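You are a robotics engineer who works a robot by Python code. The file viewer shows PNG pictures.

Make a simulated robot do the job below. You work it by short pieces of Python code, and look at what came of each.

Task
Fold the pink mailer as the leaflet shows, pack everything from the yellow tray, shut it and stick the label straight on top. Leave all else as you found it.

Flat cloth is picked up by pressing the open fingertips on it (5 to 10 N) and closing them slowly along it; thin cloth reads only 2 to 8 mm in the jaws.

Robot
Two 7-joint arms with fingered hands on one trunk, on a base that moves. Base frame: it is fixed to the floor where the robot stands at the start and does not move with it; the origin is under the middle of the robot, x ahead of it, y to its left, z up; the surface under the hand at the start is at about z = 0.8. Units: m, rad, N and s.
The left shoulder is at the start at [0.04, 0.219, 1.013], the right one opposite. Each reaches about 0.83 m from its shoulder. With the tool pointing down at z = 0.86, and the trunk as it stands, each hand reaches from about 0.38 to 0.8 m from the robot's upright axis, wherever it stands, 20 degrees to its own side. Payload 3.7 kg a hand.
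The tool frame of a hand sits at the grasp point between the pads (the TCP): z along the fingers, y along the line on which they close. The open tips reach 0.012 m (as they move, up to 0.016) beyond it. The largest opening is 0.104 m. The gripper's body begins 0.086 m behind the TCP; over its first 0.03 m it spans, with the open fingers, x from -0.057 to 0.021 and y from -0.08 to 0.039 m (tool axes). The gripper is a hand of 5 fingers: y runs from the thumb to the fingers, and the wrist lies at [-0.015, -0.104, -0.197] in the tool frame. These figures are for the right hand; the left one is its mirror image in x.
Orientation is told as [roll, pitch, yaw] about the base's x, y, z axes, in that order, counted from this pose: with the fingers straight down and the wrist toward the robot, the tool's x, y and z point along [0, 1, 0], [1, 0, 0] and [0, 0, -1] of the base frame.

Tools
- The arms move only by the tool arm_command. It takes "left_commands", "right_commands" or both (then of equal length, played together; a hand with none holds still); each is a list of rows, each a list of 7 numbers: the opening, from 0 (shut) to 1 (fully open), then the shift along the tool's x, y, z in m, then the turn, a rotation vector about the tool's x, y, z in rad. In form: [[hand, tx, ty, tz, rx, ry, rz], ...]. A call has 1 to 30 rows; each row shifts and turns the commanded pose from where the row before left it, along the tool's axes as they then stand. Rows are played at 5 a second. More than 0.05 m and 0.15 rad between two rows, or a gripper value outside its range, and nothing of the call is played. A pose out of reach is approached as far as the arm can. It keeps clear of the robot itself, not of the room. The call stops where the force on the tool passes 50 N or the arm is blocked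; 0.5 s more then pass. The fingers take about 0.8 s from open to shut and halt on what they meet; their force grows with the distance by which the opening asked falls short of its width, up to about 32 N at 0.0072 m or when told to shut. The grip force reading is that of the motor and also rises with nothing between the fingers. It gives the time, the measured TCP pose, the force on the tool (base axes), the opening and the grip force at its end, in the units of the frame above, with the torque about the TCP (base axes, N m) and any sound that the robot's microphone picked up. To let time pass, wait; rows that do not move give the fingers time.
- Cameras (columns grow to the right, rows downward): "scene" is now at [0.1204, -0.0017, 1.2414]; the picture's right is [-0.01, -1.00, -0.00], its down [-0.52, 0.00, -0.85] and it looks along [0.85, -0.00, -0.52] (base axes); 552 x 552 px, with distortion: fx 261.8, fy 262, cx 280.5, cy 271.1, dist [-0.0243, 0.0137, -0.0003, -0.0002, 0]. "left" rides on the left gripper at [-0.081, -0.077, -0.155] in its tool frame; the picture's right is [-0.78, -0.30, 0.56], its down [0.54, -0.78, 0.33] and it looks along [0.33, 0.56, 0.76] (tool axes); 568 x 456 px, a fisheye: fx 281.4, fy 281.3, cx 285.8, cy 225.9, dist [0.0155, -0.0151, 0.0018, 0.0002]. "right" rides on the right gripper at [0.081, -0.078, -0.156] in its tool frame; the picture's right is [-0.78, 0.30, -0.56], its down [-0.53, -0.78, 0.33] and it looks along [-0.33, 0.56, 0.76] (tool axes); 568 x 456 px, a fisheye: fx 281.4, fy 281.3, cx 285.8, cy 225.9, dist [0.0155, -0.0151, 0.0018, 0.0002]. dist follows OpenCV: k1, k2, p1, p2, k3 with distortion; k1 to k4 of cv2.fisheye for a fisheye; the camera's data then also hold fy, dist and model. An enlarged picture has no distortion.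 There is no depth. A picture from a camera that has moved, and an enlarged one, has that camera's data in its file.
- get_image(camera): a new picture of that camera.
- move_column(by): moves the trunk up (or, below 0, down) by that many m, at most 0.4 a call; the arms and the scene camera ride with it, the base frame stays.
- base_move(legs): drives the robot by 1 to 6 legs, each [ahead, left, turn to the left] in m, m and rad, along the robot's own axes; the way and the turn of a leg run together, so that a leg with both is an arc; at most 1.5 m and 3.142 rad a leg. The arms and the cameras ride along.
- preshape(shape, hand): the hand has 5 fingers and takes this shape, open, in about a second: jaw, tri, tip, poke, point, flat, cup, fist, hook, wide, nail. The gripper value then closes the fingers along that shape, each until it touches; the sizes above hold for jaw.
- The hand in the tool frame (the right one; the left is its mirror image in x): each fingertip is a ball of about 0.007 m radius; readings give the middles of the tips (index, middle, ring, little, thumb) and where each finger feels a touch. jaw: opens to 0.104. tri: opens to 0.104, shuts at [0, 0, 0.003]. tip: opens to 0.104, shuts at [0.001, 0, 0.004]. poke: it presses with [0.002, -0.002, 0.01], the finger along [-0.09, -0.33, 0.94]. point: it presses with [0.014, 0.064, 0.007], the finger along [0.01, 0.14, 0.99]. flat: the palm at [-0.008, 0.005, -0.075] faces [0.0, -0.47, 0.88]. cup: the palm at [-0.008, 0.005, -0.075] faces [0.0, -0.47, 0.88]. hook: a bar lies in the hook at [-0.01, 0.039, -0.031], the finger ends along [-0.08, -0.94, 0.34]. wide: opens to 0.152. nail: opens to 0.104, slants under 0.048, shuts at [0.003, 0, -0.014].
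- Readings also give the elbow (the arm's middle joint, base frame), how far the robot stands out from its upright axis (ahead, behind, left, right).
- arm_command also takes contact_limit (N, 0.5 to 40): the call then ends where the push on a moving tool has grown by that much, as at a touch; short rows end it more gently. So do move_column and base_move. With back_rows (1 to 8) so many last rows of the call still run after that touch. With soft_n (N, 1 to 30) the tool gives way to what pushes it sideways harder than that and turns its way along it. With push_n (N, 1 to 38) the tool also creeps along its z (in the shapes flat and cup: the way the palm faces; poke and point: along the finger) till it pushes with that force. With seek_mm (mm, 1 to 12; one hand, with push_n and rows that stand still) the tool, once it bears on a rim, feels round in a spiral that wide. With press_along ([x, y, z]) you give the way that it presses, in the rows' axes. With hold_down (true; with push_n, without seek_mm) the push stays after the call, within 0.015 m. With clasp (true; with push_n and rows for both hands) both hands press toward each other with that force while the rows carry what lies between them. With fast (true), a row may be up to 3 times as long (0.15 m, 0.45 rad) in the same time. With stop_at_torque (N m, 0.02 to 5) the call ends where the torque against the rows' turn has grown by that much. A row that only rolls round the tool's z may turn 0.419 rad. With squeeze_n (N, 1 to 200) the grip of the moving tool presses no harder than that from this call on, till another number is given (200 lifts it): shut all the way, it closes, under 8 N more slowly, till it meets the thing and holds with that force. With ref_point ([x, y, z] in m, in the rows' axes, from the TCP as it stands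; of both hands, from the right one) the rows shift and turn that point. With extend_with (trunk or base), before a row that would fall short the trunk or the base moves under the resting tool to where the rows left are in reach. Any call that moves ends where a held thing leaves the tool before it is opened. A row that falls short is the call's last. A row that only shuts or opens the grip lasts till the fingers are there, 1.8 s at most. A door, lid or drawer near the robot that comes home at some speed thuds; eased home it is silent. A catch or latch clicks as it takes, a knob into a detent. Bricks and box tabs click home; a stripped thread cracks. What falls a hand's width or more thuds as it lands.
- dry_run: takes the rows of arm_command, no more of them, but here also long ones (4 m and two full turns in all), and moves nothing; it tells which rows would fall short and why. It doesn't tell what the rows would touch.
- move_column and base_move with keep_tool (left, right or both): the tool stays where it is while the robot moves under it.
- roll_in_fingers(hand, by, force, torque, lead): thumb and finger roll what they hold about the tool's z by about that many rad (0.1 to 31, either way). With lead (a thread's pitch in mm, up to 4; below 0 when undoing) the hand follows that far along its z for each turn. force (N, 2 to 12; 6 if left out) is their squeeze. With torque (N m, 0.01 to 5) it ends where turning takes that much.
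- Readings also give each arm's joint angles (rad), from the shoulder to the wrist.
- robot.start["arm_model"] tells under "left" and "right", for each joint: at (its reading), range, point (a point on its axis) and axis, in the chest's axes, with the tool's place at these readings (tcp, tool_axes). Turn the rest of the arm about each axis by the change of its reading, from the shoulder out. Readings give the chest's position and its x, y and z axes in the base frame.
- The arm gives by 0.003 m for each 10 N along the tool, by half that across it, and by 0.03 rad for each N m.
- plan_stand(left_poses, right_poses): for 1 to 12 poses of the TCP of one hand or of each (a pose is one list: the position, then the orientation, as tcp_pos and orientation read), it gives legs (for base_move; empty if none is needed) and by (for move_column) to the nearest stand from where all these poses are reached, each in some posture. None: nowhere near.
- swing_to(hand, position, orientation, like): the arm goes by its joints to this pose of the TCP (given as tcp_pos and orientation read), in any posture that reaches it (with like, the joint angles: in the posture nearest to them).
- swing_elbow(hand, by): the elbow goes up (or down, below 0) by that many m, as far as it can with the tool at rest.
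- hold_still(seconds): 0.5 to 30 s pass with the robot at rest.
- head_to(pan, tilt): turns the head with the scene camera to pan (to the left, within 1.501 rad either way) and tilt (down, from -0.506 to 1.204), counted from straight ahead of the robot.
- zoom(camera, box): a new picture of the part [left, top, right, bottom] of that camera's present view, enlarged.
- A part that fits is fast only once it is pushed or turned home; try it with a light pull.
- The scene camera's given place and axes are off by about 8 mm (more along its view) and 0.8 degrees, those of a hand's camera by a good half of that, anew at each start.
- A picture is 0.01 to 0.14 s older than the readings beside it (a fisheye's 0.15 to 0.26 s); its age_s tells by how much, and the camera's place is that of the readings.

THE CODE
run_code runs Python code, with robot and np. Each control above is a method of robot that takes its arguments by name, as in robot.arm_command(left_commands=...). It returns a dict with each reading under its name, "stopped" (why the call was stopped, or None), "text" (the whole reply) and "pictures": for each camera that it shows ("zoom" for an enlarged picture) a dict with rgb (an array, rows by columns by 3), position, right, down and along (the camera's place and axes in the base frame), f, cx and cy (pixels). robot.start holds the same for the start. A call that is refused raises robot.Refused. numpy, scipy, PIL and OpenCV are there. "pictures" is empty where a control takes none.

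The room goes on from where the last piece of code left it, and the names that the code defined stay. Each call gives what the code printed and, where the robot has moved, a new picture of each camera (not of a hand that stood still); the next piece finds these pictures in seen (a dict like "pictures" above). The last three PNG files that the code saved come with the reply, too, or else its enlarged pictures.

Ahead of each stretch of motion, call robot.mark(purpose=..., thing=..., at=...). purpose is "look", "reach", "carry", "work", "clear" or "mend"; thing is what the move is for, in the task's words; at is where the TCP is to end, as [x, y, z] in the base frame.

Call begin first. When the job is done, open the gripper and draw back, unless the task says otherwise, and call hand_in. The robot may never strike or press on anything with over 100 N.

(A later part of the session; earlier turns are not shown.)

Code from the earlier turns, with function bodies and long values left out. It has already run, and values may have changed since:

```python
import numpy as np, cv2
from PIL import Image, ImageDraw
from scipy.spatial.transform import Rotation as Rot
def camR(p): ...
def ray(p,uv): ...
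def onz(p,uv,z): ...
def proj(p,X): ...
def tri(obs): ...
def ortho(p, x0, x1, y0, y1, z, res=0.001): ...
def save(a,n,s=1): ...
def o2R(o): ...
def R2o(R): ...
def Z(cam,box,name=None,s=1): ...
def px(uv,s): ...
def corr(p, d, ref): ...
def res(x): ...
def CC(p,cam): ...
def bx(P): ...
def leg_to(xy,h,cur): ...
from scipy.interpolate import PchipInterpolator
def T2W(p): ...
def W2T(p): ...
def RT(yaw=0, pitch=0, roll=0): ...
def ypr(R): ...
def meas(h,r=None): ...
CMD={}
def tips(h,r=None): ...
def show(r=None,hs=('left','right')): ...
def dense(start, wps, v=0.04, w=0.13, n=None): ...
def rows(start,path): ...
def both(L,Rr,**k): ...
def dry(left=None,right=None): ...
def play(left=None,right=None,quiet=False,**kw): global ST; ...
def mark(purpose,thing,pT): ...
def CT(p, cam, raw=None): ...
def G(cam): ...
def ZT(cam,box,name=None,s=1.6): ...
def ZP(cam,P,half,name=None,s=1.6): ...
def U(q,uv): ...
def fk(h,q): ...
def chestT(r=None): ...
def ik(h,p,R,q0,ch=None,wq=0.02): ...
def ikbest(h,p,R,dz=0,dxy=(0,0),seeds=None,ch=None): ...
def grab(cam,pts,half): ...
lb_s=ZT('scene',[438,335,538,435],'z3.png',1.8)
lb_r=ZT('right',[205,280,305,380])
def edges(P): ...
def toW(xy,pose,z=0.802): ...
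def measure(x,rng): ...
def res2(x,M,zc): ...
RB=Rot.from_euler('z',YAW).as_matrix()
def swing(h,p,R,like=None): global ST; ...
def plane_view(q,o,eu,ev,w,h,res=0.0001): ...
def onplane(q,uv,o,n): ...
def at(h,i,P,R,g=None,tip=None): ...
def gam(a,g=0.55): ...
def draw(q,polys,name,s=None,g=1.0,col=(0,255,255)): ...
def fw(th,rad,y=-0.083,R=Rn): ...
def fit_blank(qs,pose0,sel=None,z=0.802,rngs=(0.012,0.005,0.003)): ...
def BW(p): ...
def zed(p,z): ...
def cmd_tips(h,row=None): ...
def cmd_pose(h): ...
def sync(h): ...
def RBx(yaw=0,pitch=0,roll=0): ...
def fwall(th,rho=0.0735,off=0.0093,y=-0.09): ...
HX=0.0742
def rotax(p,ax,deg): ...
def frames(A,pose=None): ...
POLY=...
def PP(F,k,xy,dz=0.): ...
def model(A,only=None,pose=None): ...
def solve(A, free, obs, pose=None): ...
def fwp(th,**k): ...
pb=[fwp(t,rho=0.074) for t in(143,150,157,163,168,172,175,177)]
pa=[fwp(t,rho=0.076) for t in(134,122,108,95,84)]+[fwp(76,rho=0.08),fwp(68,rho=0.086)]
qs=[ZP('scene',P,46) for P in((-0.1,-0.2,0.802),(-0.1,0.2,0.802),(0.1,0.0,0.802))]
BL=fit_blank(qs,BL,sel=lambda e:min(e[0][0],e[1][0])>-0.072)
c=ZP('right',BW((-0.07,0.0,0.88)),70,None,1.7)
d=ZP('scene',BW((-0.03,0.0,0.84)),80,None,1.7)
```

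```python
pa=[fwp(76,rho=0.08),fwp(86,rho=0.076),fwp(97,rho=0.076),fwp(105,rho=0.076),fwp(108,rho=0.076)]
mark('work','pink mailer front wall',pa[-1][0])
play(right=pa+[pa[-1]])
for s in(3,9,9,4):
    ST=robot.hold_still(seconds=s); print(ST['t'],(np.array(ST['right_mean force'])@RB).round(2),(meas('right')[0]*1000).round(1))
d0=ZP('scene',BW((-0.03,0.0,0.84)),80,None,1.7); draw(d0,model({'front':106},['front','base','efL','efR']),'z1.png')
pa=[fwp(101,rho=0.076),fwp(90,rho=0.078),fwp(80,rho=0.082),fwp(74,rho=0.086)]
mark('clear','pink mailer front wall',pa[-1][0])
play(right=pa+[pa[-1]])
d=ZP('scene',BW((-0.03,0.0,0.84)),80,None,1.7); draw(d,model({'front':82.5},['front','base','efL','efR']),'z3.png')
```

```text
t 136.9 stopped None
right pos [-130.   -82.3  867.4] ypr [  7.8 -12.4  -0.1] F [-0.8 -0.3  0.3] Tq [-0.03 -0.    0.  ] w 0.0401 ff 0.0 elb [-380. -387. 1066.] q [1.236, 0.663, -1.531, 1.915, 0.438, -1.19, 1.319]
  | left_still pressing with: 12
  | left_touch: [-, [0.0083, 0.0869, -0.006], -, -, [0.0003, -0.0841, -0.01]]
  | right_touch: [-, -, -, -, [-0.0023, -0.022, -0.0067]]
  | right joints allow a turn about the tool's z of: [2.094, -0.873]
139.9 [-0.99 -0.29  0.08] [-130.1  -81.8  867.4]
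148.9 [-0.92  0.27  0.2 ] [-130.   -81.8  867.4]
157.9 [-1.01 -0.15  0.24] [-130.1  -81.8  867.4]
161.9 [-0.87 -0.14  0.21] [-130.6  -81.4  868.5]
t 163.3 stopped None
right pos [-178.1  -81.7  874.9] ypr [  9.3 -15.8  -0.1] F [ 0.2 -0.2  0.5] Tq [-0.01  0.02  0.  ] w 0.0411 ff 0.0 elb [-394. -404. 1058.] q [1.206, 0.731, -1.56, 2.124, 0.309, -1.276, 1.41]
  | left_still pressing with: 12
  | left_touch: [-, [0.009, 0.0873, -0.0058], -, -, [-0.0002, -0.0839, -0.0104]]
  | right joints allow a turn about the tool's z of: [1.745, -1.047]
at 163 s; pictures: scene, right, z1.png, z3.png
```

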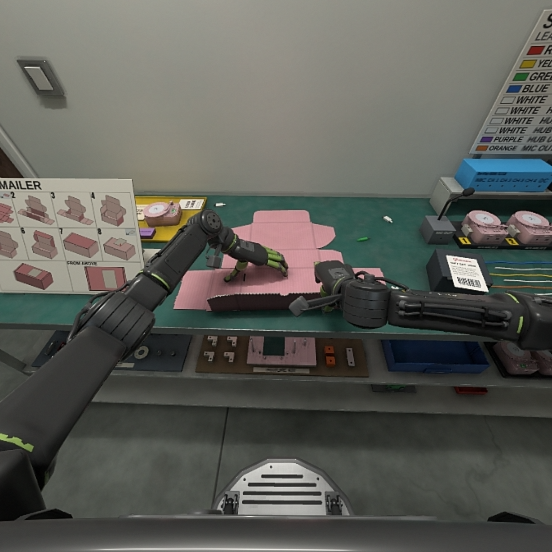

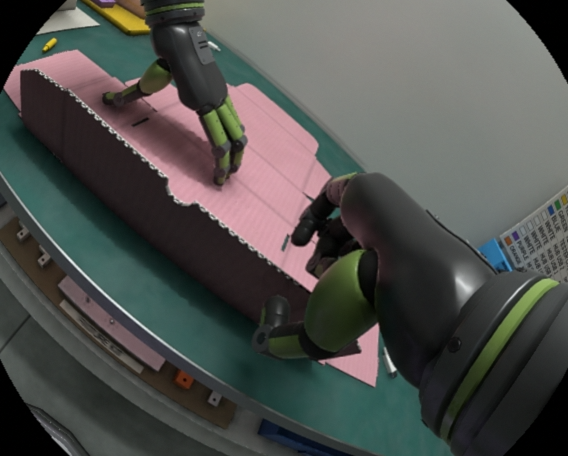

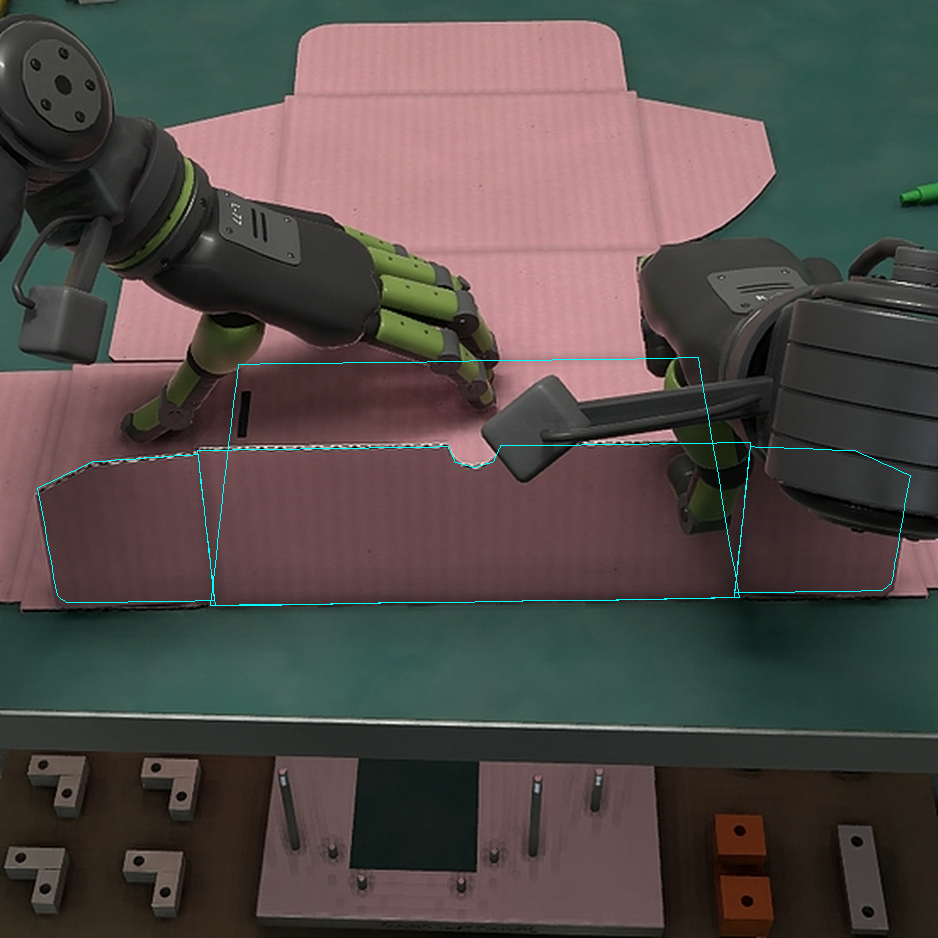

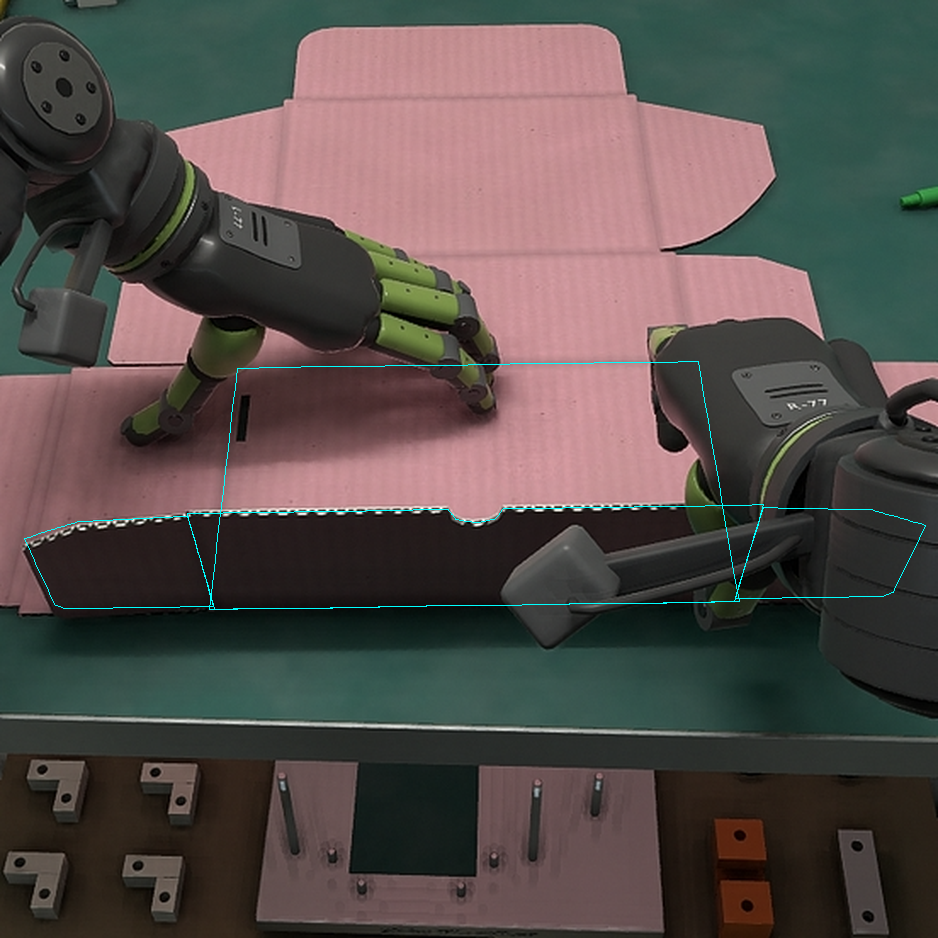

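```python
AN={'front':82.5}
tF=np.array([0.014,0.100,-0.022])
for dx in(0.0,0.07,0.10):
    print('base +',dx)
    for h,p,R in [('left',BW((-0.083,0.035,0.862)),RBx(0,0)),('left',BW((-0.094,0.03,0.814)),RBx(-10,0)),
        ('right',BW((0.135,-0.10,0.809))-RBx(75,-8)@tF,RBx(75,-8)),('right',BW((0.135,-0.10,0.809))-RBx(85,-8)@tF,RBx(85,-8)),('right',BW((0.085,-0.10,0.865))-RBx(90,-8)@tF,RBx(90,-8))]:
        q,e,pts=ikbest(h,p,R,0,(dx,0)); print(h,p.round(3),ypr(R),q.round(2),round(e,4),pts[3].round(3),pts[5].round(3))
```

```text
base + 0.0
left [-0.186  0.04   0.862] [1.1 0.  0. ] [ 1.27  0.42 -1.52  1.88  0.64 -1.52  1.48] 0.0 [-0.345  0.342  1.061] [-0.291  0.053  1.059]
left [-0.197  0.035  0.814] [-8.9  0.   0. ] [ 1.    0.44 -1.36  1.87  0.46 -1.43  1.21] 0.0 [-0.379  0.347  0.993] [-0.298  0.066  1.011]
right [ 0.025 -0.187  0.773] [76.1 -8.   0. ] [ 1.2   0.17 -0.18  0.13  1.04 -1.18 -1.7 ] 0.0301 [-0.329 -0.257  1.053] [-0.053 -0.301  0.965]
right [ 0.042 -0.187  0.773] [86.1 -8.   0. ] [ 1.21  0.16 -0.17  0.13  1.01 -1.21 -1.82] 0.0476 [-0.328 -0.254  1.057] [-0.05  -0.296  0.973]
right [ 0.    -0.187  0.829] [91.1 -8.  -0. ] [ 1.29  0.19 -0.39  0.13  1.19 -1.43 -1.81] 0.0263 [-0.322 -0.26   1.082] [-0.039 -0.307  1.021]
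base + 0.07
left [-0.186  0.04   0.862] [1.1 0.  0. ] [ 1.31  0.44 -1.63  2.12  0.64 -1.64  1.7 ] 0.0 [-0.274  0.346  1.071] [-0.291  0.053  1.059]
left [-0.197  0.035  0.814] [-8.9  0.   0. ] [ 0.92  0.47 -1.4   2.1   0.37 -1.58  1.33] 0.0 [-0.325  0.356  0.976] [-0.298  0.066  1.011]
right [ 0.025 -0.187  0.773] [76.1 -8.   0. ] [ 1.1   0.26 -0.51  0.32  1.38 -1.33 -1.6 ] 0.0003 [-0.275 -0.28   1.025] [ 0.007 -0.317  0.954]
right [ 0.042 -0.187  0.773] [86.1 -8.   0. ] [ 1.19  0.19 -0.31  0.14  1.15 -1.37 -1.82] 0.016 [-0.261 -0.262  1.051] [ 0.014 -0.311  0.962]
right [ 0.    -0.187  0.829] [91.1 -8.  -0. ] [ 1.17  0.34 -0.74  0.47  1.59 -1.54 -1.64] 0.0001 [-0.274 -0.301  1.043] [ 0.018 -0.318  1.01 ]
base + 0.1
left [-0.186  0.04   0.862] [1.1 0.  0. ] [ 1.33  0.42 -1.69  2.21  0.64 -1.69  1.8 ] 0.0 [-0.241  0.342  1.077] [-0.291  0.053  1.059]
left [-0.197  0.035  0.814] [-8.9  0.   0. ] [ 0.86  0.47 -1.4   2.19  0.31 -1.66  1.35] 0.0 [-0.306  0.355  0.962] [-0.298  0.066  1.011]
right [ 0.025 -0.187  0.773] [76.1 -8.   0. ] [ 0.94  0.44 -0.72  0.76  1.58 -1.27 -1.38] 0.0 [-0.283 -0.333  0.991] [ 0.008 -0.318  0.954]
right [ 0.042 -0.187  0.773] [86.1 -8.   0. ] [ 1.17  0.21 -0.34  0.16  1.2  -1.44 -1.81] 0.0033 [-0.234 -0.267  1.045] [ 0.041 -0.317  0.956]
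right [ 0.    -0.187  0.829] [91.1 -8.  -0. ] [ 1.06  0.51 -0.86  0.83  1.74 -1.47 -1.47] 0.0 [-0.274 -0.35   1.022] [ 0.018 -0.318  1.01 ]
at 163 s; pictures: none, as the robot has not moved
```

```python
sync('left'); sync('right')
Lw=[[meas('left')[0]+[0,0,0.05],RBx(-80,0),0.9],[np.array([-0.13,0.07,0.925]),RBx(-50,0),0.5],[np.array([-0.288,0.04,0.925]),RBx(0,0),0.3]]
Rw=[[CMD['right'][0]+[0.003,-0.004,0.035],RT(14,-12),0.38],[np.array([-0.15,-0.20,0.925]),RT(45,-8),0.38],[np.array([-0.115,-0.30,0.89]),RBx(75,-8),0.38]]
L,Rr=both(Lw,Rw); print(len(L),dry(L,Rr))
mark('reach','pink mailer front wall',(-0.186,0.04,0.862))
play(L,Rr)
ST=robot.preshape(shape='flat',hand='right'); CMD['right'][2]=1.0; print(ST['right_fingertips'])
ST=robot.base_move(legs=[[0.10,0,0.0]]); sync('left'); sync('right'); show()
print((tips('right')*1000).round(0)); print(ST['left_fingertips'])
```

```text
13 every row is in reach
left fingertips at the last pose, as now bent (base frame): [[0.457, -0.006, 0.939], [0.463, 0.01, 0.938], [0.468, 0.026, 0.942], [0.469, 0.045, 0.963], [0.3, 0.049, 0.941]]
right fingertips at the last pose, as now bent (base frame): [[0.448, -0.332, 0.908], [0.438, -0.366, 0.936], [0.449, -0.38, 0.943], [0.458, -0.388, 0.95], [0.417, -0.377, 0.902]]
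t 167.3 stopped None
left pos [-287.8   40.3  925.4] ypr [1.3 0.1 0.3] F [-0.4 -0.3 -0.3] Tq [ 0.03  0.03 -0.01] w 0.045 ff 0.1 elb [-357.  324. 1021.] q [1.093, 0.36, -1.237, 2.269, 0.597, -2.019, 1.499]
right pos [-116.  -301.4  891.2] ypr [76.1 -8.   0.1] F [ 1.2 -0.8  0.4] Tq [-0.02  0.   -0.02] w 0.0411 ff 0.0 elb [-428. -450. 1102.] q [1.319, 0.92, -1.388, 1.059, 2.217, -1.244, -1.367]
  | left joints allow a turn about the tool's z of: [4.538, -1.222]
  | right joints allow a turn about the tool's z of: [4.189, -0.698]
[[0.0114, 0.0923, -0.0207], [-0.011, 0.1002, -0.0137], [-0.0313, 0.0923, -0.019], [-0.056, 0.0668, -0.028], [0.0475, 0.0533, -0.0451]]
t 169.8 stopped None
left pos [-186.1   38.9  924.8] ypr [1.2 0.2 0.3] F [-0.   0.1  0.3] Tq [-0.04  0.04  0.02] w 0.045 ff 0.1 elb [-255.  325. 1018.] q [1.093, 0.36, -1.237, 2.267, 0.599, -2.019, 1.499]
right pos [ -14.9 -302.2  890.6] ypr [76.1 -8.   0.2] F [-0.   0.1 -1.3] Tq [-0.03  0.01  0.02] w 0.0961 ff 0.0 elb [-326. -449. 1104.] q [1.319, 0.918, -1.388, 1.056, 2.218, -1.244, -1.367]
[[  -5. -210.  929.]
 [  20. -206.  925.]
 [  38. -221.  924.]
 [  56. -247.  936.]
 [ -42. -245.  945.]]
[[-0.0063, 0.0308, 0.0033], [0.0116, 0.0299, 0.0043], [0.0272, 0.031, -0.0001], [0.0425, 0.0331, -0.0116], [0.0001, -0.0313, 0.003]]
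at 170 s; pictures: scene, right, left
```

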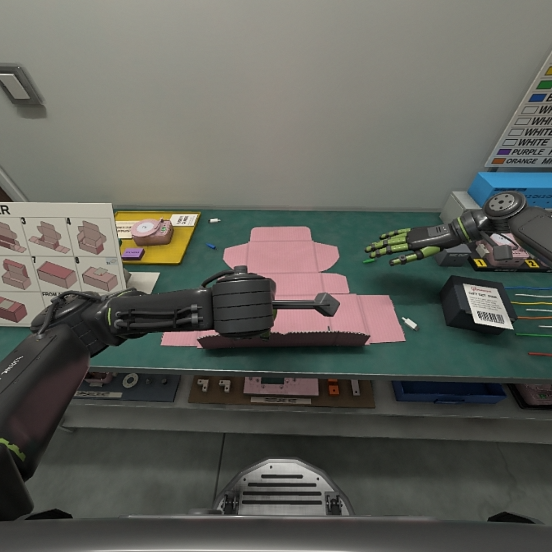

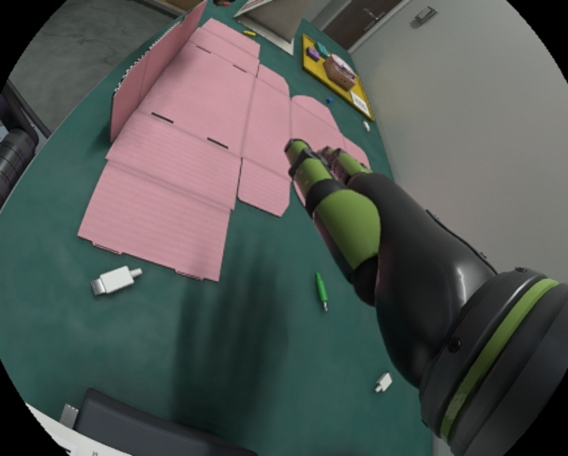

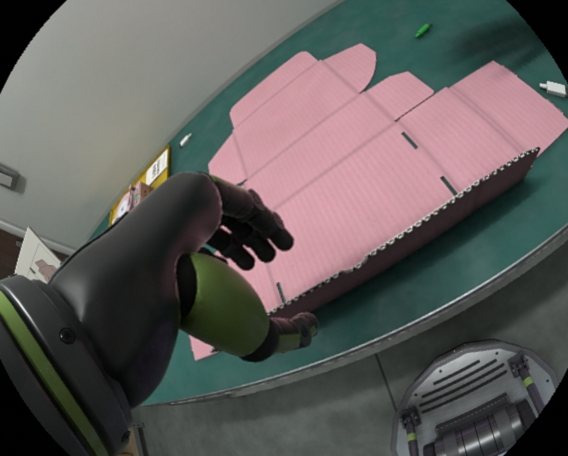

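```python
lib4=r'''
from matplotlib.path import Path as MPath
'''
lib4=r'''
def caps(a,b,r0,r1,name,n=None):
    a,b=np.array(a,float),np.array(b,float); n=n or max(2,int(np.linalg.norm(b-a)/0.006)+1)
    return [(a+(b-a)*t,r0+(r1-r0)*t,name) for t in np.linspace(0,1,n)]
def jawtips(w):
    k=w/0.104; y=w/2+0.007
    return np.array([[0.006,y,0.0035],[-0.011,y,0.004],[-0.0275,y+0.001,0],[-0.0425,y+0.003-0.005*k,-0.012-0.007*k*k],[0,-y-0.001,0.0025]])
def handmodel(tp,h='right'):
    # spheres in the tool frame; tp: fingertip middles of the right hand (mirror the left's first)
    S=[]; MC=[(0.013,0.026,-0.076),(-0.008,0.028,-0.075),(-0.027,0.025,-0.079),(-0.046,0.02,-0.085)]; LN=[0.086,0.089,0.085,0.079]
    for i,nm in enumerate(('index','middle','ring','little')):
        a=np.array(MC[i]); b=np.array(tp[i]); d=np.linalg.norm(b-a); u=(b-a)/d; nrm=np.array([0,u[2],-u[1]]); arch=0.8*np.sqrt(max(LN[i]**2-d*d,0))/2
        p1=a+u*d*0.5+nrm*arch; p2=a+u*d*0.8+nrm*arch*0.6
        S+=caps(a,p1,0.009,0.008,nm+'1')+caps(p1,p2,0.008,0.0075,nm+'2')+caps(p2,b,0.0075,0.0075,nm+'3')
    t=np.array(tp[4]); cm=np.array([0,-0.03,-0.103]); mc=np.array([0,-0.036+0.25*t[1],-0.06]); ip=mc+(t-mc)*0.6+np.array([0,-0.004-0.12*max(t[1]+0.059,0),0])
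    S+=caps(cm,mc,0.016,0.012,'thumb1')+caps(mc,ip,0.009,0.009,'thumb2')+caps(ip,t,0.0085,0.0082,'thumb3')
    for x0,x1 in((0.008,0.0),(-0.008,-0.01),(-0.025,-0.02),(-0.042,-0.03)): S+=caps((x0,0.018,-0.088),(x1,-0.045,-0.125),0.014,0.02,'palm')
    S+=caps((-0.015,-0.055,-0.13),(-0.015,-0.075,-0.157),0.033,0.033,'wrist')+[(np.array([-0.015,-0.104,-0.197]),0.045,'wrist')]
    S+=[(np.array([0.085,-0.085,-0.166]),0.021,'cam')]+caps((0.01,-0.085,-0.165),(0.08,-0.085,-0.168),0.008,0.008,'stalk')
    P=np.array([s[0] for s in S])
    if h=='left': P[:,0]*=-1
    return P,np.array([s[1] for s in S]),np.array([s[2] for s in S])
def polydist(F,k,P):
    Q=(P-F[k][:3,3])@F[k][:3,:3]; V=np.array(POLY[k],float)/1000; A=V; B=np.roll(V,-1,0); D=B-A
    t=np.clip(((Q[:,None,:2]-A)*D).sum(-1)/(D*D).sum(-1),0,1); dd=np.linalg.norm(Q[:,None,:2]-A-t[...,None]*D,axis=-1).min(1)
    y=Q[:,1:2]; cr=((A[:,1]>y)!=(B[:,1]>y))&(Q[:,0:1]<D[:,0]*(y-A[:,1])/np.where(abs(D[:,1])<1e-12,1e-12,D[:,1])+A[:,0])
    dd=np.where(cr.sum(1)%2==1,0,dd)
    return np.hypot(dd,Q[:,2])-0.001,Q
OBST={'dispenser':((-0.15,-0.53,0.8),(-0.015,-0.385,0.88)),'green':((0.098,-0.285,0.8),(0.118,-0.235,0.809)),'white':((-0.143,-0.325,0.8),(-0.098,-0.291,0.808)),'leaflet':((-0.13,0.372,0.8),(0.06,0.72,1.03)),'yellow':((-0.093,0.308,0.8),(-0.05,0.335,0.812))}
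def clear(HM,p,R,A,thr=0.004,pose=None,skip=()):
    P=p+HM[0]@R.T; F=frames(A,pose); out=[]
    for k in POLY:
        if k in skip: continue
        d,Q=polydist(F,k,P); d=d-HM[1]; i=d.argmin()
        if d[i]<thr: out.append(f'{k}:{HM[2][i]} {d[i]*1000:.0f}({Q[i,0]*1000:.0f},{Q[i,1]*1000:.0f},{Q[i,2]*1000:.0f})')
    d=np.where(P[:,0]>-0.245,P[:,2]-HM[1]-0.7997,1); i=d.argmin()
    if d[i]<thr: out.append(f'table:{HM[2][i]} {d[i]*1000:.0f}')
    for k,(lo,hi) in OBST.items():
        d=np.linalg.norm(np.maximum(np.maximum(np.array(lo)-P,P-np.array(hi)),0),axis=1)-HM[1]; i=d.argmin()
        if d[i]<0.012: out.append(f'{k}:{HM[2][i]} {d[i]*1000:.0f}')
    return out
def hh(HA,pa,Ra,HB,pb,Rb):
    A=pa+HA[0]@Ra.T; B=pb+HB[0]@Rb.T; d=np.linalg.norm(A[:,None]-B[None],axis=-1)-HA[1][:,None]-HB[1][None]; i,j=np.unravel_index(d.argmin(),d.shape)
    return f'{HA[2][i]}-{HB[2][j]} {d[i,j]*1000:.0f}'
def drawhand(q,HM,p,R,name,polys=(),g=0.7):
    s=q.get('s',1.6); im=Image.fromarray(gam(q['rgb'],g)); im=im.resize((int(im.width*s),int(im.height*s)),Image.LANCZOS); d=ImageDraw.Draw(im)
    P=p+HM[0]@R.T; uv=proj(q,P)*s; rr=HM[1]*q['f']*s/((P-q['position'])@q['along'])
    for (u,v),r in zip(uv,rr): d.ellipse([u-r,v-r,u+r,v+r],outline=(0,255,255))
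    im.save(name)
'''
open('lib4.py','w').write(lib4); exec(lib4)
tl=np.array(ST['left_fingertips'])*[-1,1,1]; HL=handmodel(tl,'left')
print(proj(G('right'),meas('left')[0]))
d=ZP('scene',meas('left')[0]+[-0.05,0,0.1],110,None,1.7); drawhand(d,HL,*meas('left'),'z1.png')
def palm(phi,s,beta):
    f=np.radians(phi); e=np.array([np.cos(f),0,np.sin(f)]); Yv=np.array([0,1.,0]); m=np.array([-np.sin(f),0,np.cos(f)])
    a=np.radians(s-22.6); z=np.cos(a)*Yv-np.sin(a)*m; R=np.array([e,np.cross(z,e),z]).T
    return Rot.from_euler('z',BL[2]).as_matrix()@Rot.from_rotvec(m*np.radians(beta)).as_matrix()@R
HR=handmodel(jawtips(0.104))
def bwall(th,rho,y,off=0.0085):
    t=np.radians(th); return BW((HX+rho*np.cos(t)+off*np.sin(t),y,0.801+rho*np.sin(t)-off*np.cos(t)))
KEY=[(14,0,13,-10,0.062,-0.108),(30,22,8,-6,0.064,-0.106),(50,44,0,0,0.066,-0.104),(70,64,-6,8,0.068,-0.102),(90,83,-10,15,0.07,-0.10),(110,98,-14,20,0.072,-0.10),(125,108,-18,22,0.072,-0.10),(140,118,-22,24,0.072,-0.10)]
q=None
for th,phi,s,be,rho,y in KEY:
    R=palm(phi,s,be); p=bwall(th,rho,y)-R@jawtips(0.104)[2]
    if q is None: q,e,pts=ikbest('right',p,R,seeds=[[1.1,0.5,-1,0.8,1.5,-1.2,1.6],[1.1,0.5,-1,0.8,-1.5,1.2,-1.5]])
    else: q,e,pts=ik('right',p,R,q)
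    print(th,p.round(3),q.round(2),round(e,4),pts[3].round(2),pts[5].round(2),clear(HR,p,R,{'front':82.5,'back':th}))
```

```text
[202.24743229 -11.41746393]
14 [ 0.062 -0.113  0.867] [ 1.05  0.47 -1.09  0.65 -0.88  1.22 -1.66] 0.0001 [-0.27 -0.34  1.01] [ 0.01 -0.32  0.94] ['back:ring3 -2(135,-116,-6)', 'lid:middle3 3(153,-107,-11)', 'ebR:little2 -9(113,-155,0)', 'wR:index2 -0(168,-140,-8)', 'table:middle2 -1']
30 [ 0.036 -0.114  0.889] [ 0.92  0.55 -0.94  0.84 -0.83  1.14 -2.04] 0.0 [-0.3  -0.36  0.99] [-0.01 -0.33  0.92] ['back:ring3 -1(138,-114,-7)', 'lid:middle3 1(155,-104,-9)', 'ebR:little1 -9(115,-173,-0)', 'wR:index2 -3(172,-143,-6)']
50 [ 0.004 -0.118  0.905] [ 0.87  0.52 -0.83  0.79 -0.78  1.28 -2.51] 0.0 [-0.3  -0.35  0.98] [-0.02 -0.34  0.91] ['back:middle3 -1(157,-101,-8)', 'lid:middle3 -1(157,-101,-8)', 'ebR:ring1 -3(141,-184,-7)', 'wR:index1 1(178,-150,-10)', 'dispenser:wrist 8']
70 [-0.028 -0.118  0.913] [ 0.88  0.54 -0.8   0.83 -0.83  1.38 -2.82] 0.0 [-0.3  -0.36  0.98] [-0.01 -0.34  0.93] ['back:middle3 -1(158,-97,-7)', 'lid:middle3 -1(158,-97,-7)', 'ebR:ring2 2(145,-119,-10)', 'wR:index3 3(177,-103,-10)']
90 [-0.063 -0.117  0.912] [ 0.8   0.61 -0.72  1.08 -0.96  1.34 -3.  ] 0.0 [-0.32 -0.38  0.97] [-0.04 -0.33  0.95] ['back:middle3 -1(160,-93,-7)', 'lid:middle3 -1(160,-93,-7)', 'ebR:ring2 3(148,-116,-12)']
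110 [-0.096 -0.117  0.903] [ 0.55  0.36 -0.08  1.33 -1.56  1.64 -3.  ] 0.0037 [-0.36 -0.32  0.91] [-0.07 -0.33  0.97] ['back:ring3 0(146,-100,-9)', 'lid:middle3 -0(161,-92,-8)']
125 [-0.116 -0.119  0.889] [ 0.47  0.43 -0.13  1.51 -1.57  1.57 -3.  ] 0.0219 [-0.38 -0.34  0.9 ] [-0.1  -0.32  0.99] ['back:ring3 -0(146,-100,-8)', 'lid:middle3 1(161,-92,-9)']
140 [-0.133 -0.121  0.871] [ 0.42  0.56 -0.26  1.68 -1.57  1.42 -3.  ] 0.0397 [-0.4  -0.37  0.91] [-0.13 -0.3   1.  ] ['back:ring3 0(146,-100,-9)', 'lid:middle3 2(161,-91,-11)', 'efR:thumb3 -7(-138,-164,3)']
at 170 s; pictures: z1.png
```

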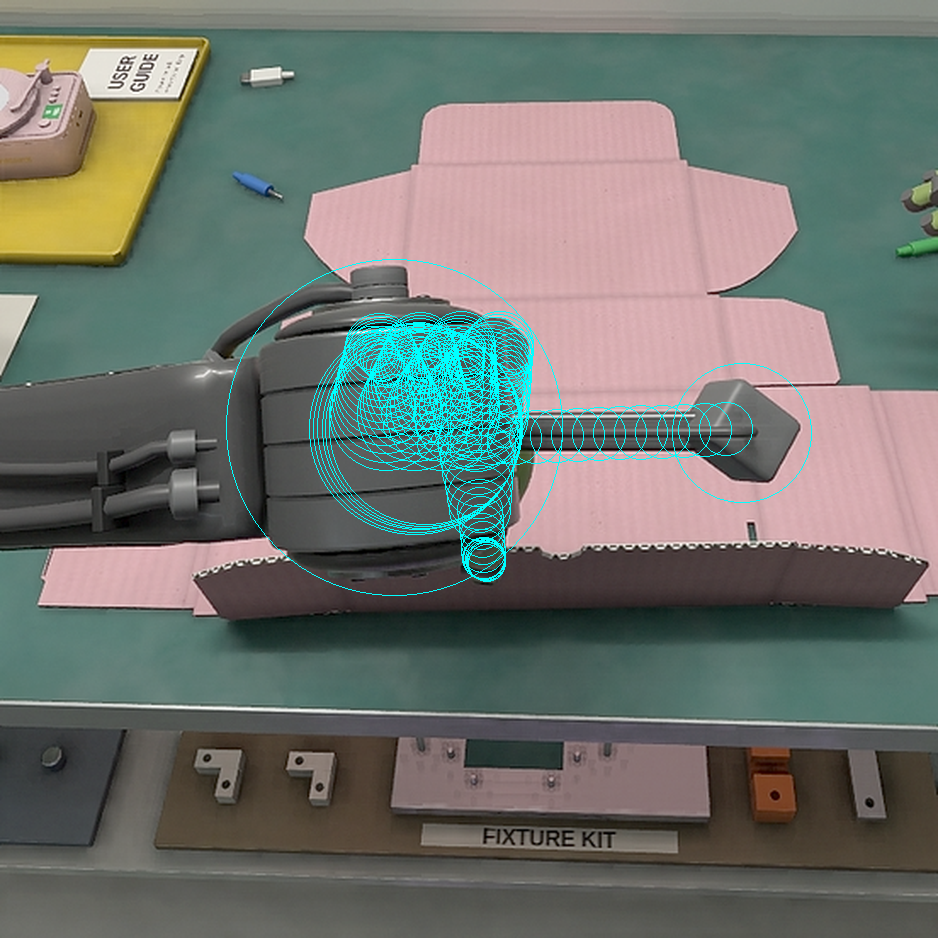

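```python
def recal(q):
    p,cam,raw=q['raw']; n=CT(p,cam,raw); n['s']=q.get('s',1); return n
lbs=recal(lb_s); lbr=recal(lb_r)
print('disp top',onz(lbs,px([(135,182),(672,262),(922,685),(288,575)],1.8),0.873).round(3),'foot',onz(lbs,px([(45,365),(175,750),(762,868)],1.8),0.80).round(3))
def armclear(pts):
    P=np.vstack([np.linspace(pts[3],pts[5],15)]); out=[]
    for k in('dispenser','leaflet'):
        lo,hi=OBST[k]; d=np.linalg.norm(np.maximum(np.maximum(np.array(lo)-P,P-np.array(hi)),0),axis=1).min()-0.045
        if d<0.04: out.append(f'arm-{k} {d*1000:.0f}')
    return out
KEY=[(14,0,14,-10,0.062,-0.108),(30,22,10,-4,0.064,-0.106),(50,44,3,6,0.066,-0.104),(70,64,-5,14,0.068,-0.102),(90,83,-10,19,0.07,-0.10),(110,97,-15,22,0.071,-0.10),(125,106,-20,23,0.071,-0.10),(140,114,-26,24,0.071,-0.10)]
q=np.array([1.2,0.7,-1.3,0.8,2.2,-1.2,1.4])
for th,phi,s,be,rho,y in KEY:
    R=palm(phi,s,be); p=bwall(th,rho,y)-R@jawtips(0.104)[2]
    q,e,pts=ik('right',p,R,q)
    print(th,p.round(3),q.round(2),round(e,4),pts[3].round(2),pts[5].round(2),clear(HR,p,R,{'front':82.5,'back':th}),armclear(pts))
HLo=handmodel(jawtips(0.104),'left')
for yaw in(0,-12):
    Rh=RBx(yaw,0); ph=BW((-0.036,0.035,0.8105))-Rh@(jawtips(0.104)[1]*[-1,1,1])
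    for th in(120,130,140): print('hold',yaw,th,clear(HLo,ph,Rh,{'front':82.5,'back':th}))
    print(hh(HLo,ph,Rh,HR,p,R), ikbest('left',ph,Rh)[0].round(2))
```

```text
disp top [[-0.02  -0.42   0.873]
 [-0.045 -0.535  0.873]
 [-0.15  -0.51   0.873]
 [-0.125 -0.394  0.873]] foot [[-0.019 -0.422  0.8  ]
 [-0.122 -0.398  0.8  ]
 [-0.149 -0.512  0.8  ]]
14 [ 0.062 -0.112  0.867] [ 1.09  0.49 -1.22  0.67  2.35 -1.18  1.47] 0.0 [-0.27 -0.34  1.02] [ 0.01 -0.32  0.94] ['back:ring3 -2(135,-116,-6)', 'lid:middle3 3(153,-107,-11)', 'ebR:ring2 -8(133,-137,0)', 'wR:index2 -1(168,-140,-7)', 'table:middle2 -0'] []
30 [ 0.036 -0.111  0.89 ] [ 0.99  0.57 -1.09  0.85  2.38 -1.11  1.09] 0.0 [-0.29 -0.37  1.01] [-0.01 -0.33  0.93] ['back:ring3 -2(138,-114,-7)', 'lid:middle3 1(155,-103,-9)', 'ebR:ring1 -9(137,-148,0)', 'wR:index1 -4(173,-148,-4)'] ['arm-dispenser 35']
50 [ 0.005 -0.112  0.907] [ 0.97  0.56 -1.    0.83  2.39 -1.24  0.66] 0.0 [-0.29 -0.36  1.  ] [-0.01 -0.33  0.94] ['back:middle3 -1(156,-99,-8)', 'lid:middle3 -1(156,-99,-8)', 'ebR:little1 -5(131,-187,-3)', 'wR:index1 -2(185,-158,-8)'] ['arm-dispenser 31']
70 [-0.028 -0.114  0.915] [ 0.97  0.58 -0.97  0.88  2.35 -1.33  0.34] 0.0 [-0.29 -0.37  1.  ] [-0.01 -0.33  0.95] ['back:middle3 -1(158,-95,-7)', 'lid:middle3 -1(158,-95,-7)', 'ebR:ring2 2(146,-119,-10)', 'wR:index2 3(179,-108,-11)'] []
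90 [-0.063 -0.114  0.913] [ 0.9   0.68 -0.93  1.12  2.28 -1.25  0.14] 0.0 [-0.32 -0.4   1.  ] [-0.03 -0.33  0.97] ['back:middle3 -1(159,-92,-7)', 'lid:middle3 -1(159,-92,-7)', 'ebR:ring2 3(149,-116,-12)'] []
110 [-0.094 -0.117  0.904] [ 0.84  0.76 -0.91  1.3   2.23 -1.19 -0.01] 0.0 [-0.34 -0.42  1.  ] [-0.06 -0.33  0.98] ['back:ring3 -0(145,-100,-8)', 'lid:middle3 0(160,-91,-9)'] []
125 [-0.113 -0.12   0.891] [ 0.8   0.79 -0.9   1.37  2.2  -1.19 -0.13] 0.0 [-0.35 -0.42  1.  ] [-0.07 -0.32  0.97] ['back:ring3 0(145,-100,-9)', 'lid:middle3 1(160,-91,-10)'] []
140 [-0.129 -0.124  0.877] [ 0.79  0.81 -0.91  1.41  2.15 -1.2  -0.23] 0.0 [-0.35 -0.43  1.  ] [-0.08 -0.32  0.97] ['back:ring3 -0(145,-100,-8)', 'lid:middle3 3(160,-92,-11)', 'efR:thumb3 1(-148,-170,10)', 'wR:thumb2 2(231,-190,7)'] []
hold 0 120 ['base:middle3 1(-36,35,9)', 'table:middle3 3']
hold 0 130 ['base:middle3 1(-36,35,9)', 'table:middle3 3']
hold 0 140 ['base:middle3 1(-36,35,9)', 'tuck:wrist -8(371,39,26)', 'table:middle3 3']
index1-index3 105 [ 0.9   0.39 -1.46  2.16  0.3  -1.8   1.54]
hold -12 120 ['base:middle3 1(-36,35,9)', 'table:middle3 3']
hold -12 130 ['base:middle3 1(-36,35,9)', 'table:middle3 3']
hold -12 140 ['base:middle3 1(-36,35,9)', 'lid:palm -0(250,74,15)', 'tuck:wrist -10(368,67,24)', 'table:middle3 3']
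index1-index3 111 [ 0.82  0.5  -1.37  2.22  0.3  -1.64  1.29]
at 170 s; pictures: none, as the robot has not moved
```

```python
def jpath(h,qs,g0,g1,n):
    cp,cR=chestT(); qs=np.array(qs); f=PchipInterpolator(np.linspace(0,1,len(qs)),qs,axis=0); out=[]
    for t in np.linspace(0,1,n+1)[1:]:
        a,b,pts=fk(h,f(t)); out.append([cR@a+cp,Rot.from_matrix(cR@b).as_matrix(),g0+(g1-g0)*t])
    return out
mark('reach','pink mailer back wall',(0.03,-0.21,0.87))
ST=robot.preshape(shape='jaw',hand='right'); CMD['right'][2]=1.0; JT=np.array(ST['right_fingertips']); print(JT); HR=handmodel(JT)
Rin=palm(0,14,-10); pre=[BW((0.134,-0.212,0.8125))-Rin@JT[2],Rin,1.0]
q0=np.array(ST['right_joint angles']); q1,e,pts=ik('right',pre[0]+[0,0,0.03],Rin,np.array([1.2,0.7,-1.3,0.8,2.3,-1.2,1.4])); print(q1.round(2),e)
jp=jpath('right',[q0,q1],1,1,4)
Rw=jp[:-1]+[[pre[0]+[0,0,0.025],Rin,1.0],pre+[0.012]]
Rp=RBx(0,-7); pin=[BW((-0.0816,0.03,0.8595)),Rp,0.3]
Lw=[[pin[0]+[-0.004,0,0.035],Rp,0.3],pin]
L,Rr=both(Lw,Rw,w=0.14); print(len(L),dry(L,Rr))
q=q0
for p,R,g in Rr:
    q,e,pts=ik('right',p,R,q); c_=clear(HR,p,R,AN,0.01)+armclear(pts)
    if c_: print(p.round(3),c_)
print(q.round(2),pts[3],pts[5])
```

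```text
[[ 0.0054  0.0598  0.0017]
 [-0.011   0.0602  0.004 ]
 [-0.0283  0.0647 -0.0006]
 [-0.0449  0.061  -0.0223]
 [ 0.0075 -0.0539  0.0026]]
[ 1.21  0.53 -1.24  0.37  2.4  -1.48  1.34] 0.00011091715000346575
25 right hand would fall short: row 25 (row 25: the arm is stretched; short by 0.007 m and 0.0 rad; the last pose is in reach with the trunk moved by -0.05 m; with extend_with the robot looks for a place from which the rows are in reach)
left fingertips at the last pose, as now bent (base frame): [[0.504, -0.028, 0.859], [0.509, -0.012, 0.859], [0.514, 0.003, 0.863], [0.52, 0.018, 0.876], [0.448, -0.004, 0.853]]
right fingertips at the last pose, as now bent (base frame): [[0.641, -0.323, 0.819], [0.627, -0.313, 0.818], [0.61, -0.309, 0.817], [0.586, -0.32, 0.815], [0.629, -0.337, 0.935]]
[ 0.062 -0.216  0.877] ['table:ring3 5', 'arm-dispenser 31']
[ 1.22  0.42 -1.57  0.13  2.73 -1.52  1.21] [-0.24782175 -0.318306    1.0475603 ] [ 0.01044264 -0.41994276  0.95204555]
at 171 s; pictures: scene, right
```

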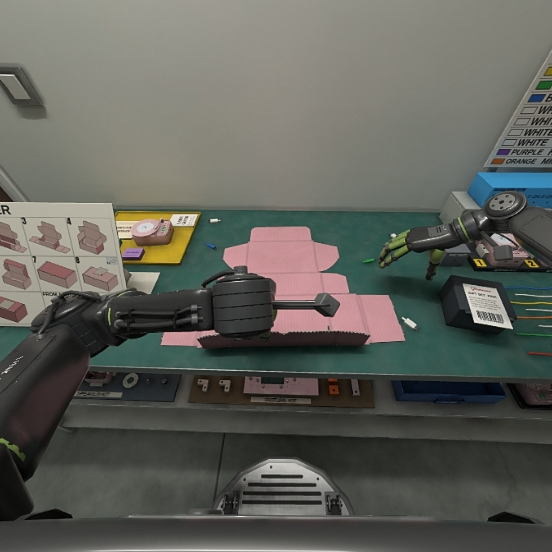

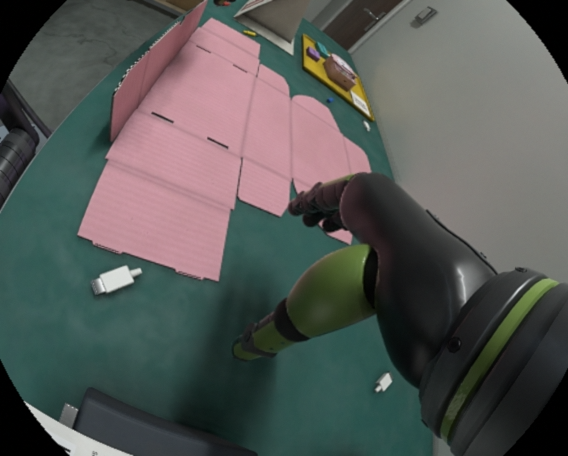

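```python
JT=jawtips(0.104); HR=handmodel(JT)
Rin=palm(0,14,-17); pre=[BW((0.134,-0.206,0.8125))-Rin@JT[2],Rin,1.0]
q1,e,pts=ik('right',pre[0]+[0,0,0.03],Rin,np.array([1.2,0.7,-1.3,0.8,2.3,-1.2,1.4])); print(q1.round(2),e)
jp=jpath('right',[q0,q1],1,1,4)
Rw=jp[:-1]+[[pre[0]+[0,0,0.025],Rin,1.0],pre+[0.012]]
L,Rr=both(Lw,Rw,w=0.14); t_=dry(L,Rr); print(len(L),t_)
q=q0
for p,R,g in Rr:
    q,e,pts=ik('right',p,R,q); c_=clear(HR,p,R,AN,0.01)+armclear(pts)
    if c_: print(p.round(3),c_)
print(q.round(2),pts[3],pts[5])
if 'every row' in t_:
    mark('reach','pink mailer front wall',pin[0])
    play(L,Rr); print((tips('right')*1000).round(0)); print((tips('left')*1000).round(0))
```

```text
[ 1.12  0.71 -1.24  0.77  2.44 -1.2   1.51] 3.3966667936095903e-06
25 every row is in reach
left fingertips at the last pose, as now bent (base frame): [[0.504, -0.028, 0.859], [0.509, -0.012, 0.859], [0.514, 0.003, 0.863], [0.52, 0.018, 0.876], [0.448, -0.004, 0.853]]
right fingertips at the last pose, as now bent (base frame): [[0.64, -0.32, 0.814], [0.627, -0.309, 0.813], [0.611, -0.302, 0.812], [0.586, -0.311, 0.81], [0.627, -0.332, 0.93]]
[ 0.059 -0.213  0.886] ['arm-dispenser 35']
[ 0.059 -0.213  0.872] ['table:middle2 4', 'arm-dispenser 21']
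[ 1.23  0.66 -1.67  0.66  2.84 -1.16  1.31] [-0.28179401 -0.38829348  1.06030415] [-0.01255424 -0.41114211  0.94566292]
t 176.6 stopped None
left pos [-185.9   36.8  860.6] ypr [ 1.1 -6.7  0.3] F [-0.3  0.1 -0.3] Tq [ 0.02 -0.05  0.01] w 0.045 ff 0.0 elb [-249.  333. 1038.] q [1.197, 0.398, -1.653, 2.243, 0.415, -1.81, 1.759]
right pos [  59.6 -212.   875.6] ypr [  76.9   81.6 -177.3] F [-1.6 -0.8  8.5] Tq [-0.29  0.25 -0.03] w 0.0958 ff 0.0 elb [-295. -386. 1037.] q [1.084, 0.66, -1.223, 0.681, 2.431, -1.215, 1.454]
  | right_touch: [-, [-0.0111, 0.07, -0.0404], -, -, -]
  | left joints allow a turn about the tool's z of: [1.396, -1.047]
  | right joints allow a turn about the tool's z of: [0.175, -2.094]
[[  68. -203.  818.]
 [  52. -197.  822.]
 [  35. -195.  816.]
 [  15. -209.  818.]
 [  58. -219.  934.]]
[[-155.   31.  861.]
 [-156.   49.  860.]
 [-156.   65.  864.]
 [-155.   80.  876.]
 [-217.   36.  854.]]
at 177 s; pictures: scene, right, left
```

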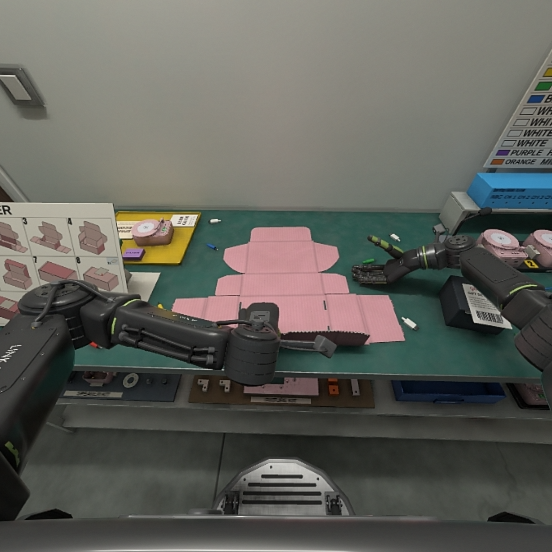

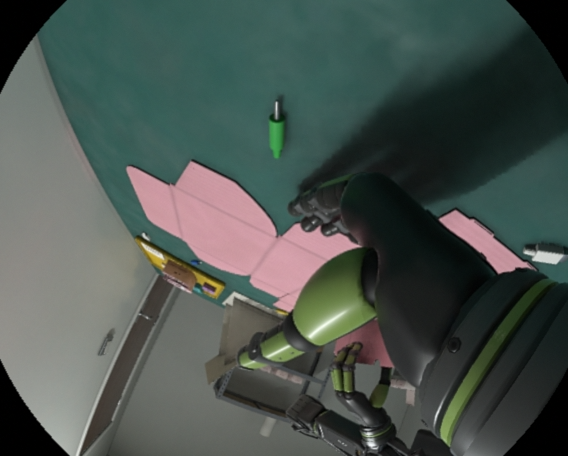

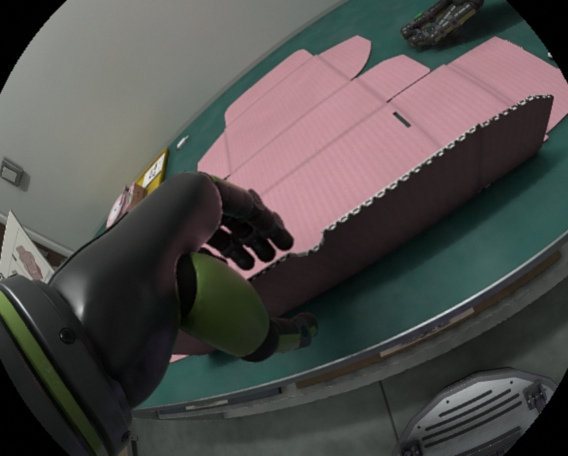

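```python
src=open('lib4.py').read()
a_=src.index("    S=[]; MC="); b_=src.index("    t=np.array(tp[4])")
src=src[:a_]+'''    S=[]; MC=[(0.013,0.028,-0.075),(-0.008,0.031,-0.075),(-0.027,0.028,-0.078),(-0.046,0.023,-0.084)]; LN=[(0.045,0.043),(0.047,0.047),(0.045,0.045),(0.040,0.040)]
    for i,nm in enumerate(('index','middle','ring','little')):
        a=np.array(MC[i]); b=np.array(tp[i]); d=np.linalg.norm(b-a); u=(b-a)/d; nrm=np.array([0,u[2],-u[1]]); L1,L2=LN[i]
        if d<0.07: L2*=0.55+0.45*d/0.07
        al=np.clip((d*d+L1*L1-L2*L2)/(2*d),-L1,L1); p1=a+u*al+nrm*np.sqrt(max(L1*L1-al*al,0)); v=b-p1; p2=p1+v*0.6+np.array([0,v[2],-v[1]])*(0.04+3*max(0.085-d,0))
        S+=caps(a,p1,0.009,0.008,nm+'1')+caps(p1,p2,0.008,0.0075,nm+'2')+caps(p2,b,0.0075,0.0075,nm+'3')
'''+src[b_:]
open('lib4.py','w').write(src); exec(src); HR=handmodel(JT)
print(clear(HR,*meas('right'),AN,0.01))
Rin=palm(0,23,-17); pre=[BW((0.134,-0.204,0.8165))-Rin@JT[2],Rin,1.0]; print(clear(HR,pre[0],Rin,AN,0.01))
Rr=dense(CMD['right'],[[CMD['right'][0]+[0,0,0.008],palm(0,17,-17),1.0],pre],n=5)
L=[[CMD['left'][0],CMD['left'][1],g] for g in(0.15,0.05,0,0,0)]
print(dry(L,Rr))
mark('reach','pink mailer front wall',CMD['left'][0])
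play(L,Rr,squeeze_n=28); print(ST['left_fingertips'])
```

```text
['table:middle1 -3']
['table:middle1 4']
every row is in reach
left fingertips at the last pose, as now bent (base frame): [[0.504, -0.028, 0.859], [0.509, -0.012, 0.859], [0.514, 0.003, 0.863], [0.52, 0.018, 0.876], [0.448, -0.004, 0.853]]
right fingertips at the last pose, as now bent (base frame): [[0.641, -0.318, 0.817], [0.628, -0.307, 0.817], [0.612, -0.3, 0.816], [0.589, -0.308, 0.821], [0.637, -0.314, 0.935]]
t 180.3 stopped None
left pos [-185.4   36.9  860.7] ypr [ 1.2 -6.6  0.4] F [0.8 0.2 0.2] Tq [ 0.02 -0.   -0.01] w 0.0005 ff 0.2 elb [-249.  333. 1038.] q [1.197, 0.398, -1.653, 2.246, 0.415, -1.813, 1.761]
right pos [  62.  -202.4  876.2] ypr [-153.2   89.7  -47.2] F [ 0.  -0.4  0.7] Tq [ 0.02 -0.06  0.  ] w 0.0959 ff 0.0 elb [-296. -398. 1053.] q [1.152, 0.702, -1.309, 0.831, 2.299, -1.126, 1.627]
  | left_touch: [[-0.0062, -0.0004, 0.0048], -, -, -, [-0.0011, -0.0036, 0.0017]]
  | left joints allow a turn about the tool's z of: [1.396, -1.047]
  | right joints allow a turn about the tool's z of: [0.349, -2.269]
[[-0.0059, 0.0064, 0.0043], [0.0107, 0.0072, 0.0042], [0.0272, 0.0072, -0.0003], [0.0438, 0.0075, -0.0123], [-0.0009, -0.0106, 0.0029]]
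at 180 s; pictures: scene, right, left
```

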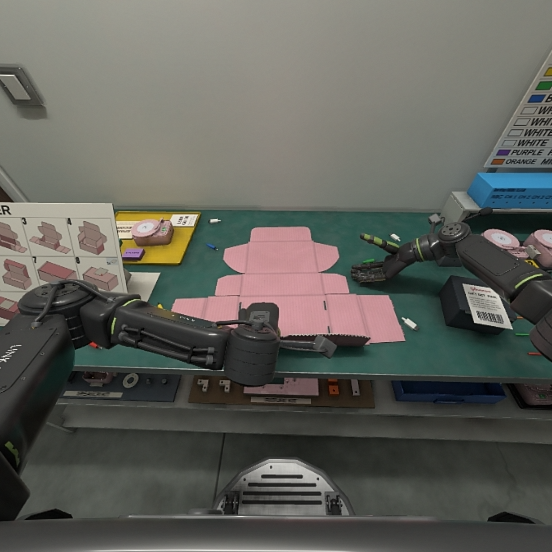

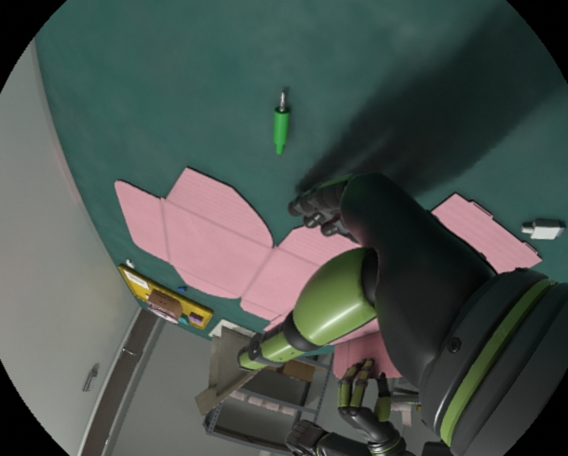

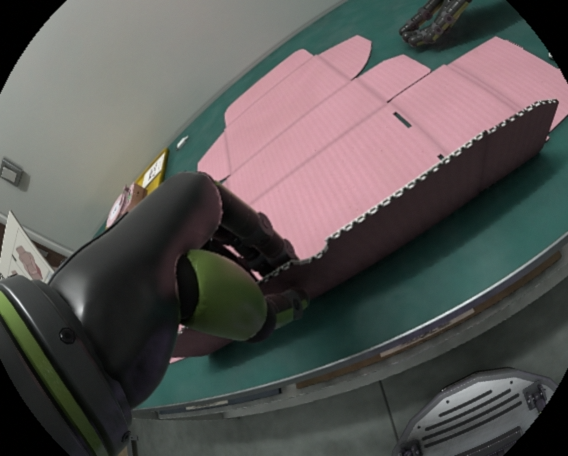

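```python
play(left=[CMD['left']]*3); print(ST['left_fingertips'])
a=ZP('left',meas('left')[0],60,None,1.6); draw(a,[],'z1.png',g=0.6)
```

```text
t 183.0 stopped None
left pos [-185.5   36.6  860.7] ypr [ 0.9 -6.6  0.2] F [ 0.5 -1.   1. ] Tq [ 0.01 -0.05 -0.16] w 0.0 ff 27.8 elb [-249.  333. 1038.] q [1.197, 0.4, -1.653, 2.248, 0.414, -1.81, 1.759]
  | left_mean force: [0.1, -0.44, -0.01]
  | left_touch: [[-0.0074, -0.0006, 0.0055], [0.0105, -0.0014, 0.0042], [0.0286, -0.0014, 0.0014], [0.0422, -0.0038, -0.0119], [-0.001, -0.0039, 0.0021]]
  | right_mean force: [0.04, 0.1, -0.07]
  | left joints allow a turn about the tool's z of: [1.396, -1.047]
[[-0.0074, 0.0026, 0.0039], [0.0097, 0.0032, 0.0032], [0.0276, 0.0036, -0.0003], [0.0428, 0.0016, -0.0122], [-0.001, -0.0091, 0.0026]]
at 184 s; pictures: scene, right, z1.png
```

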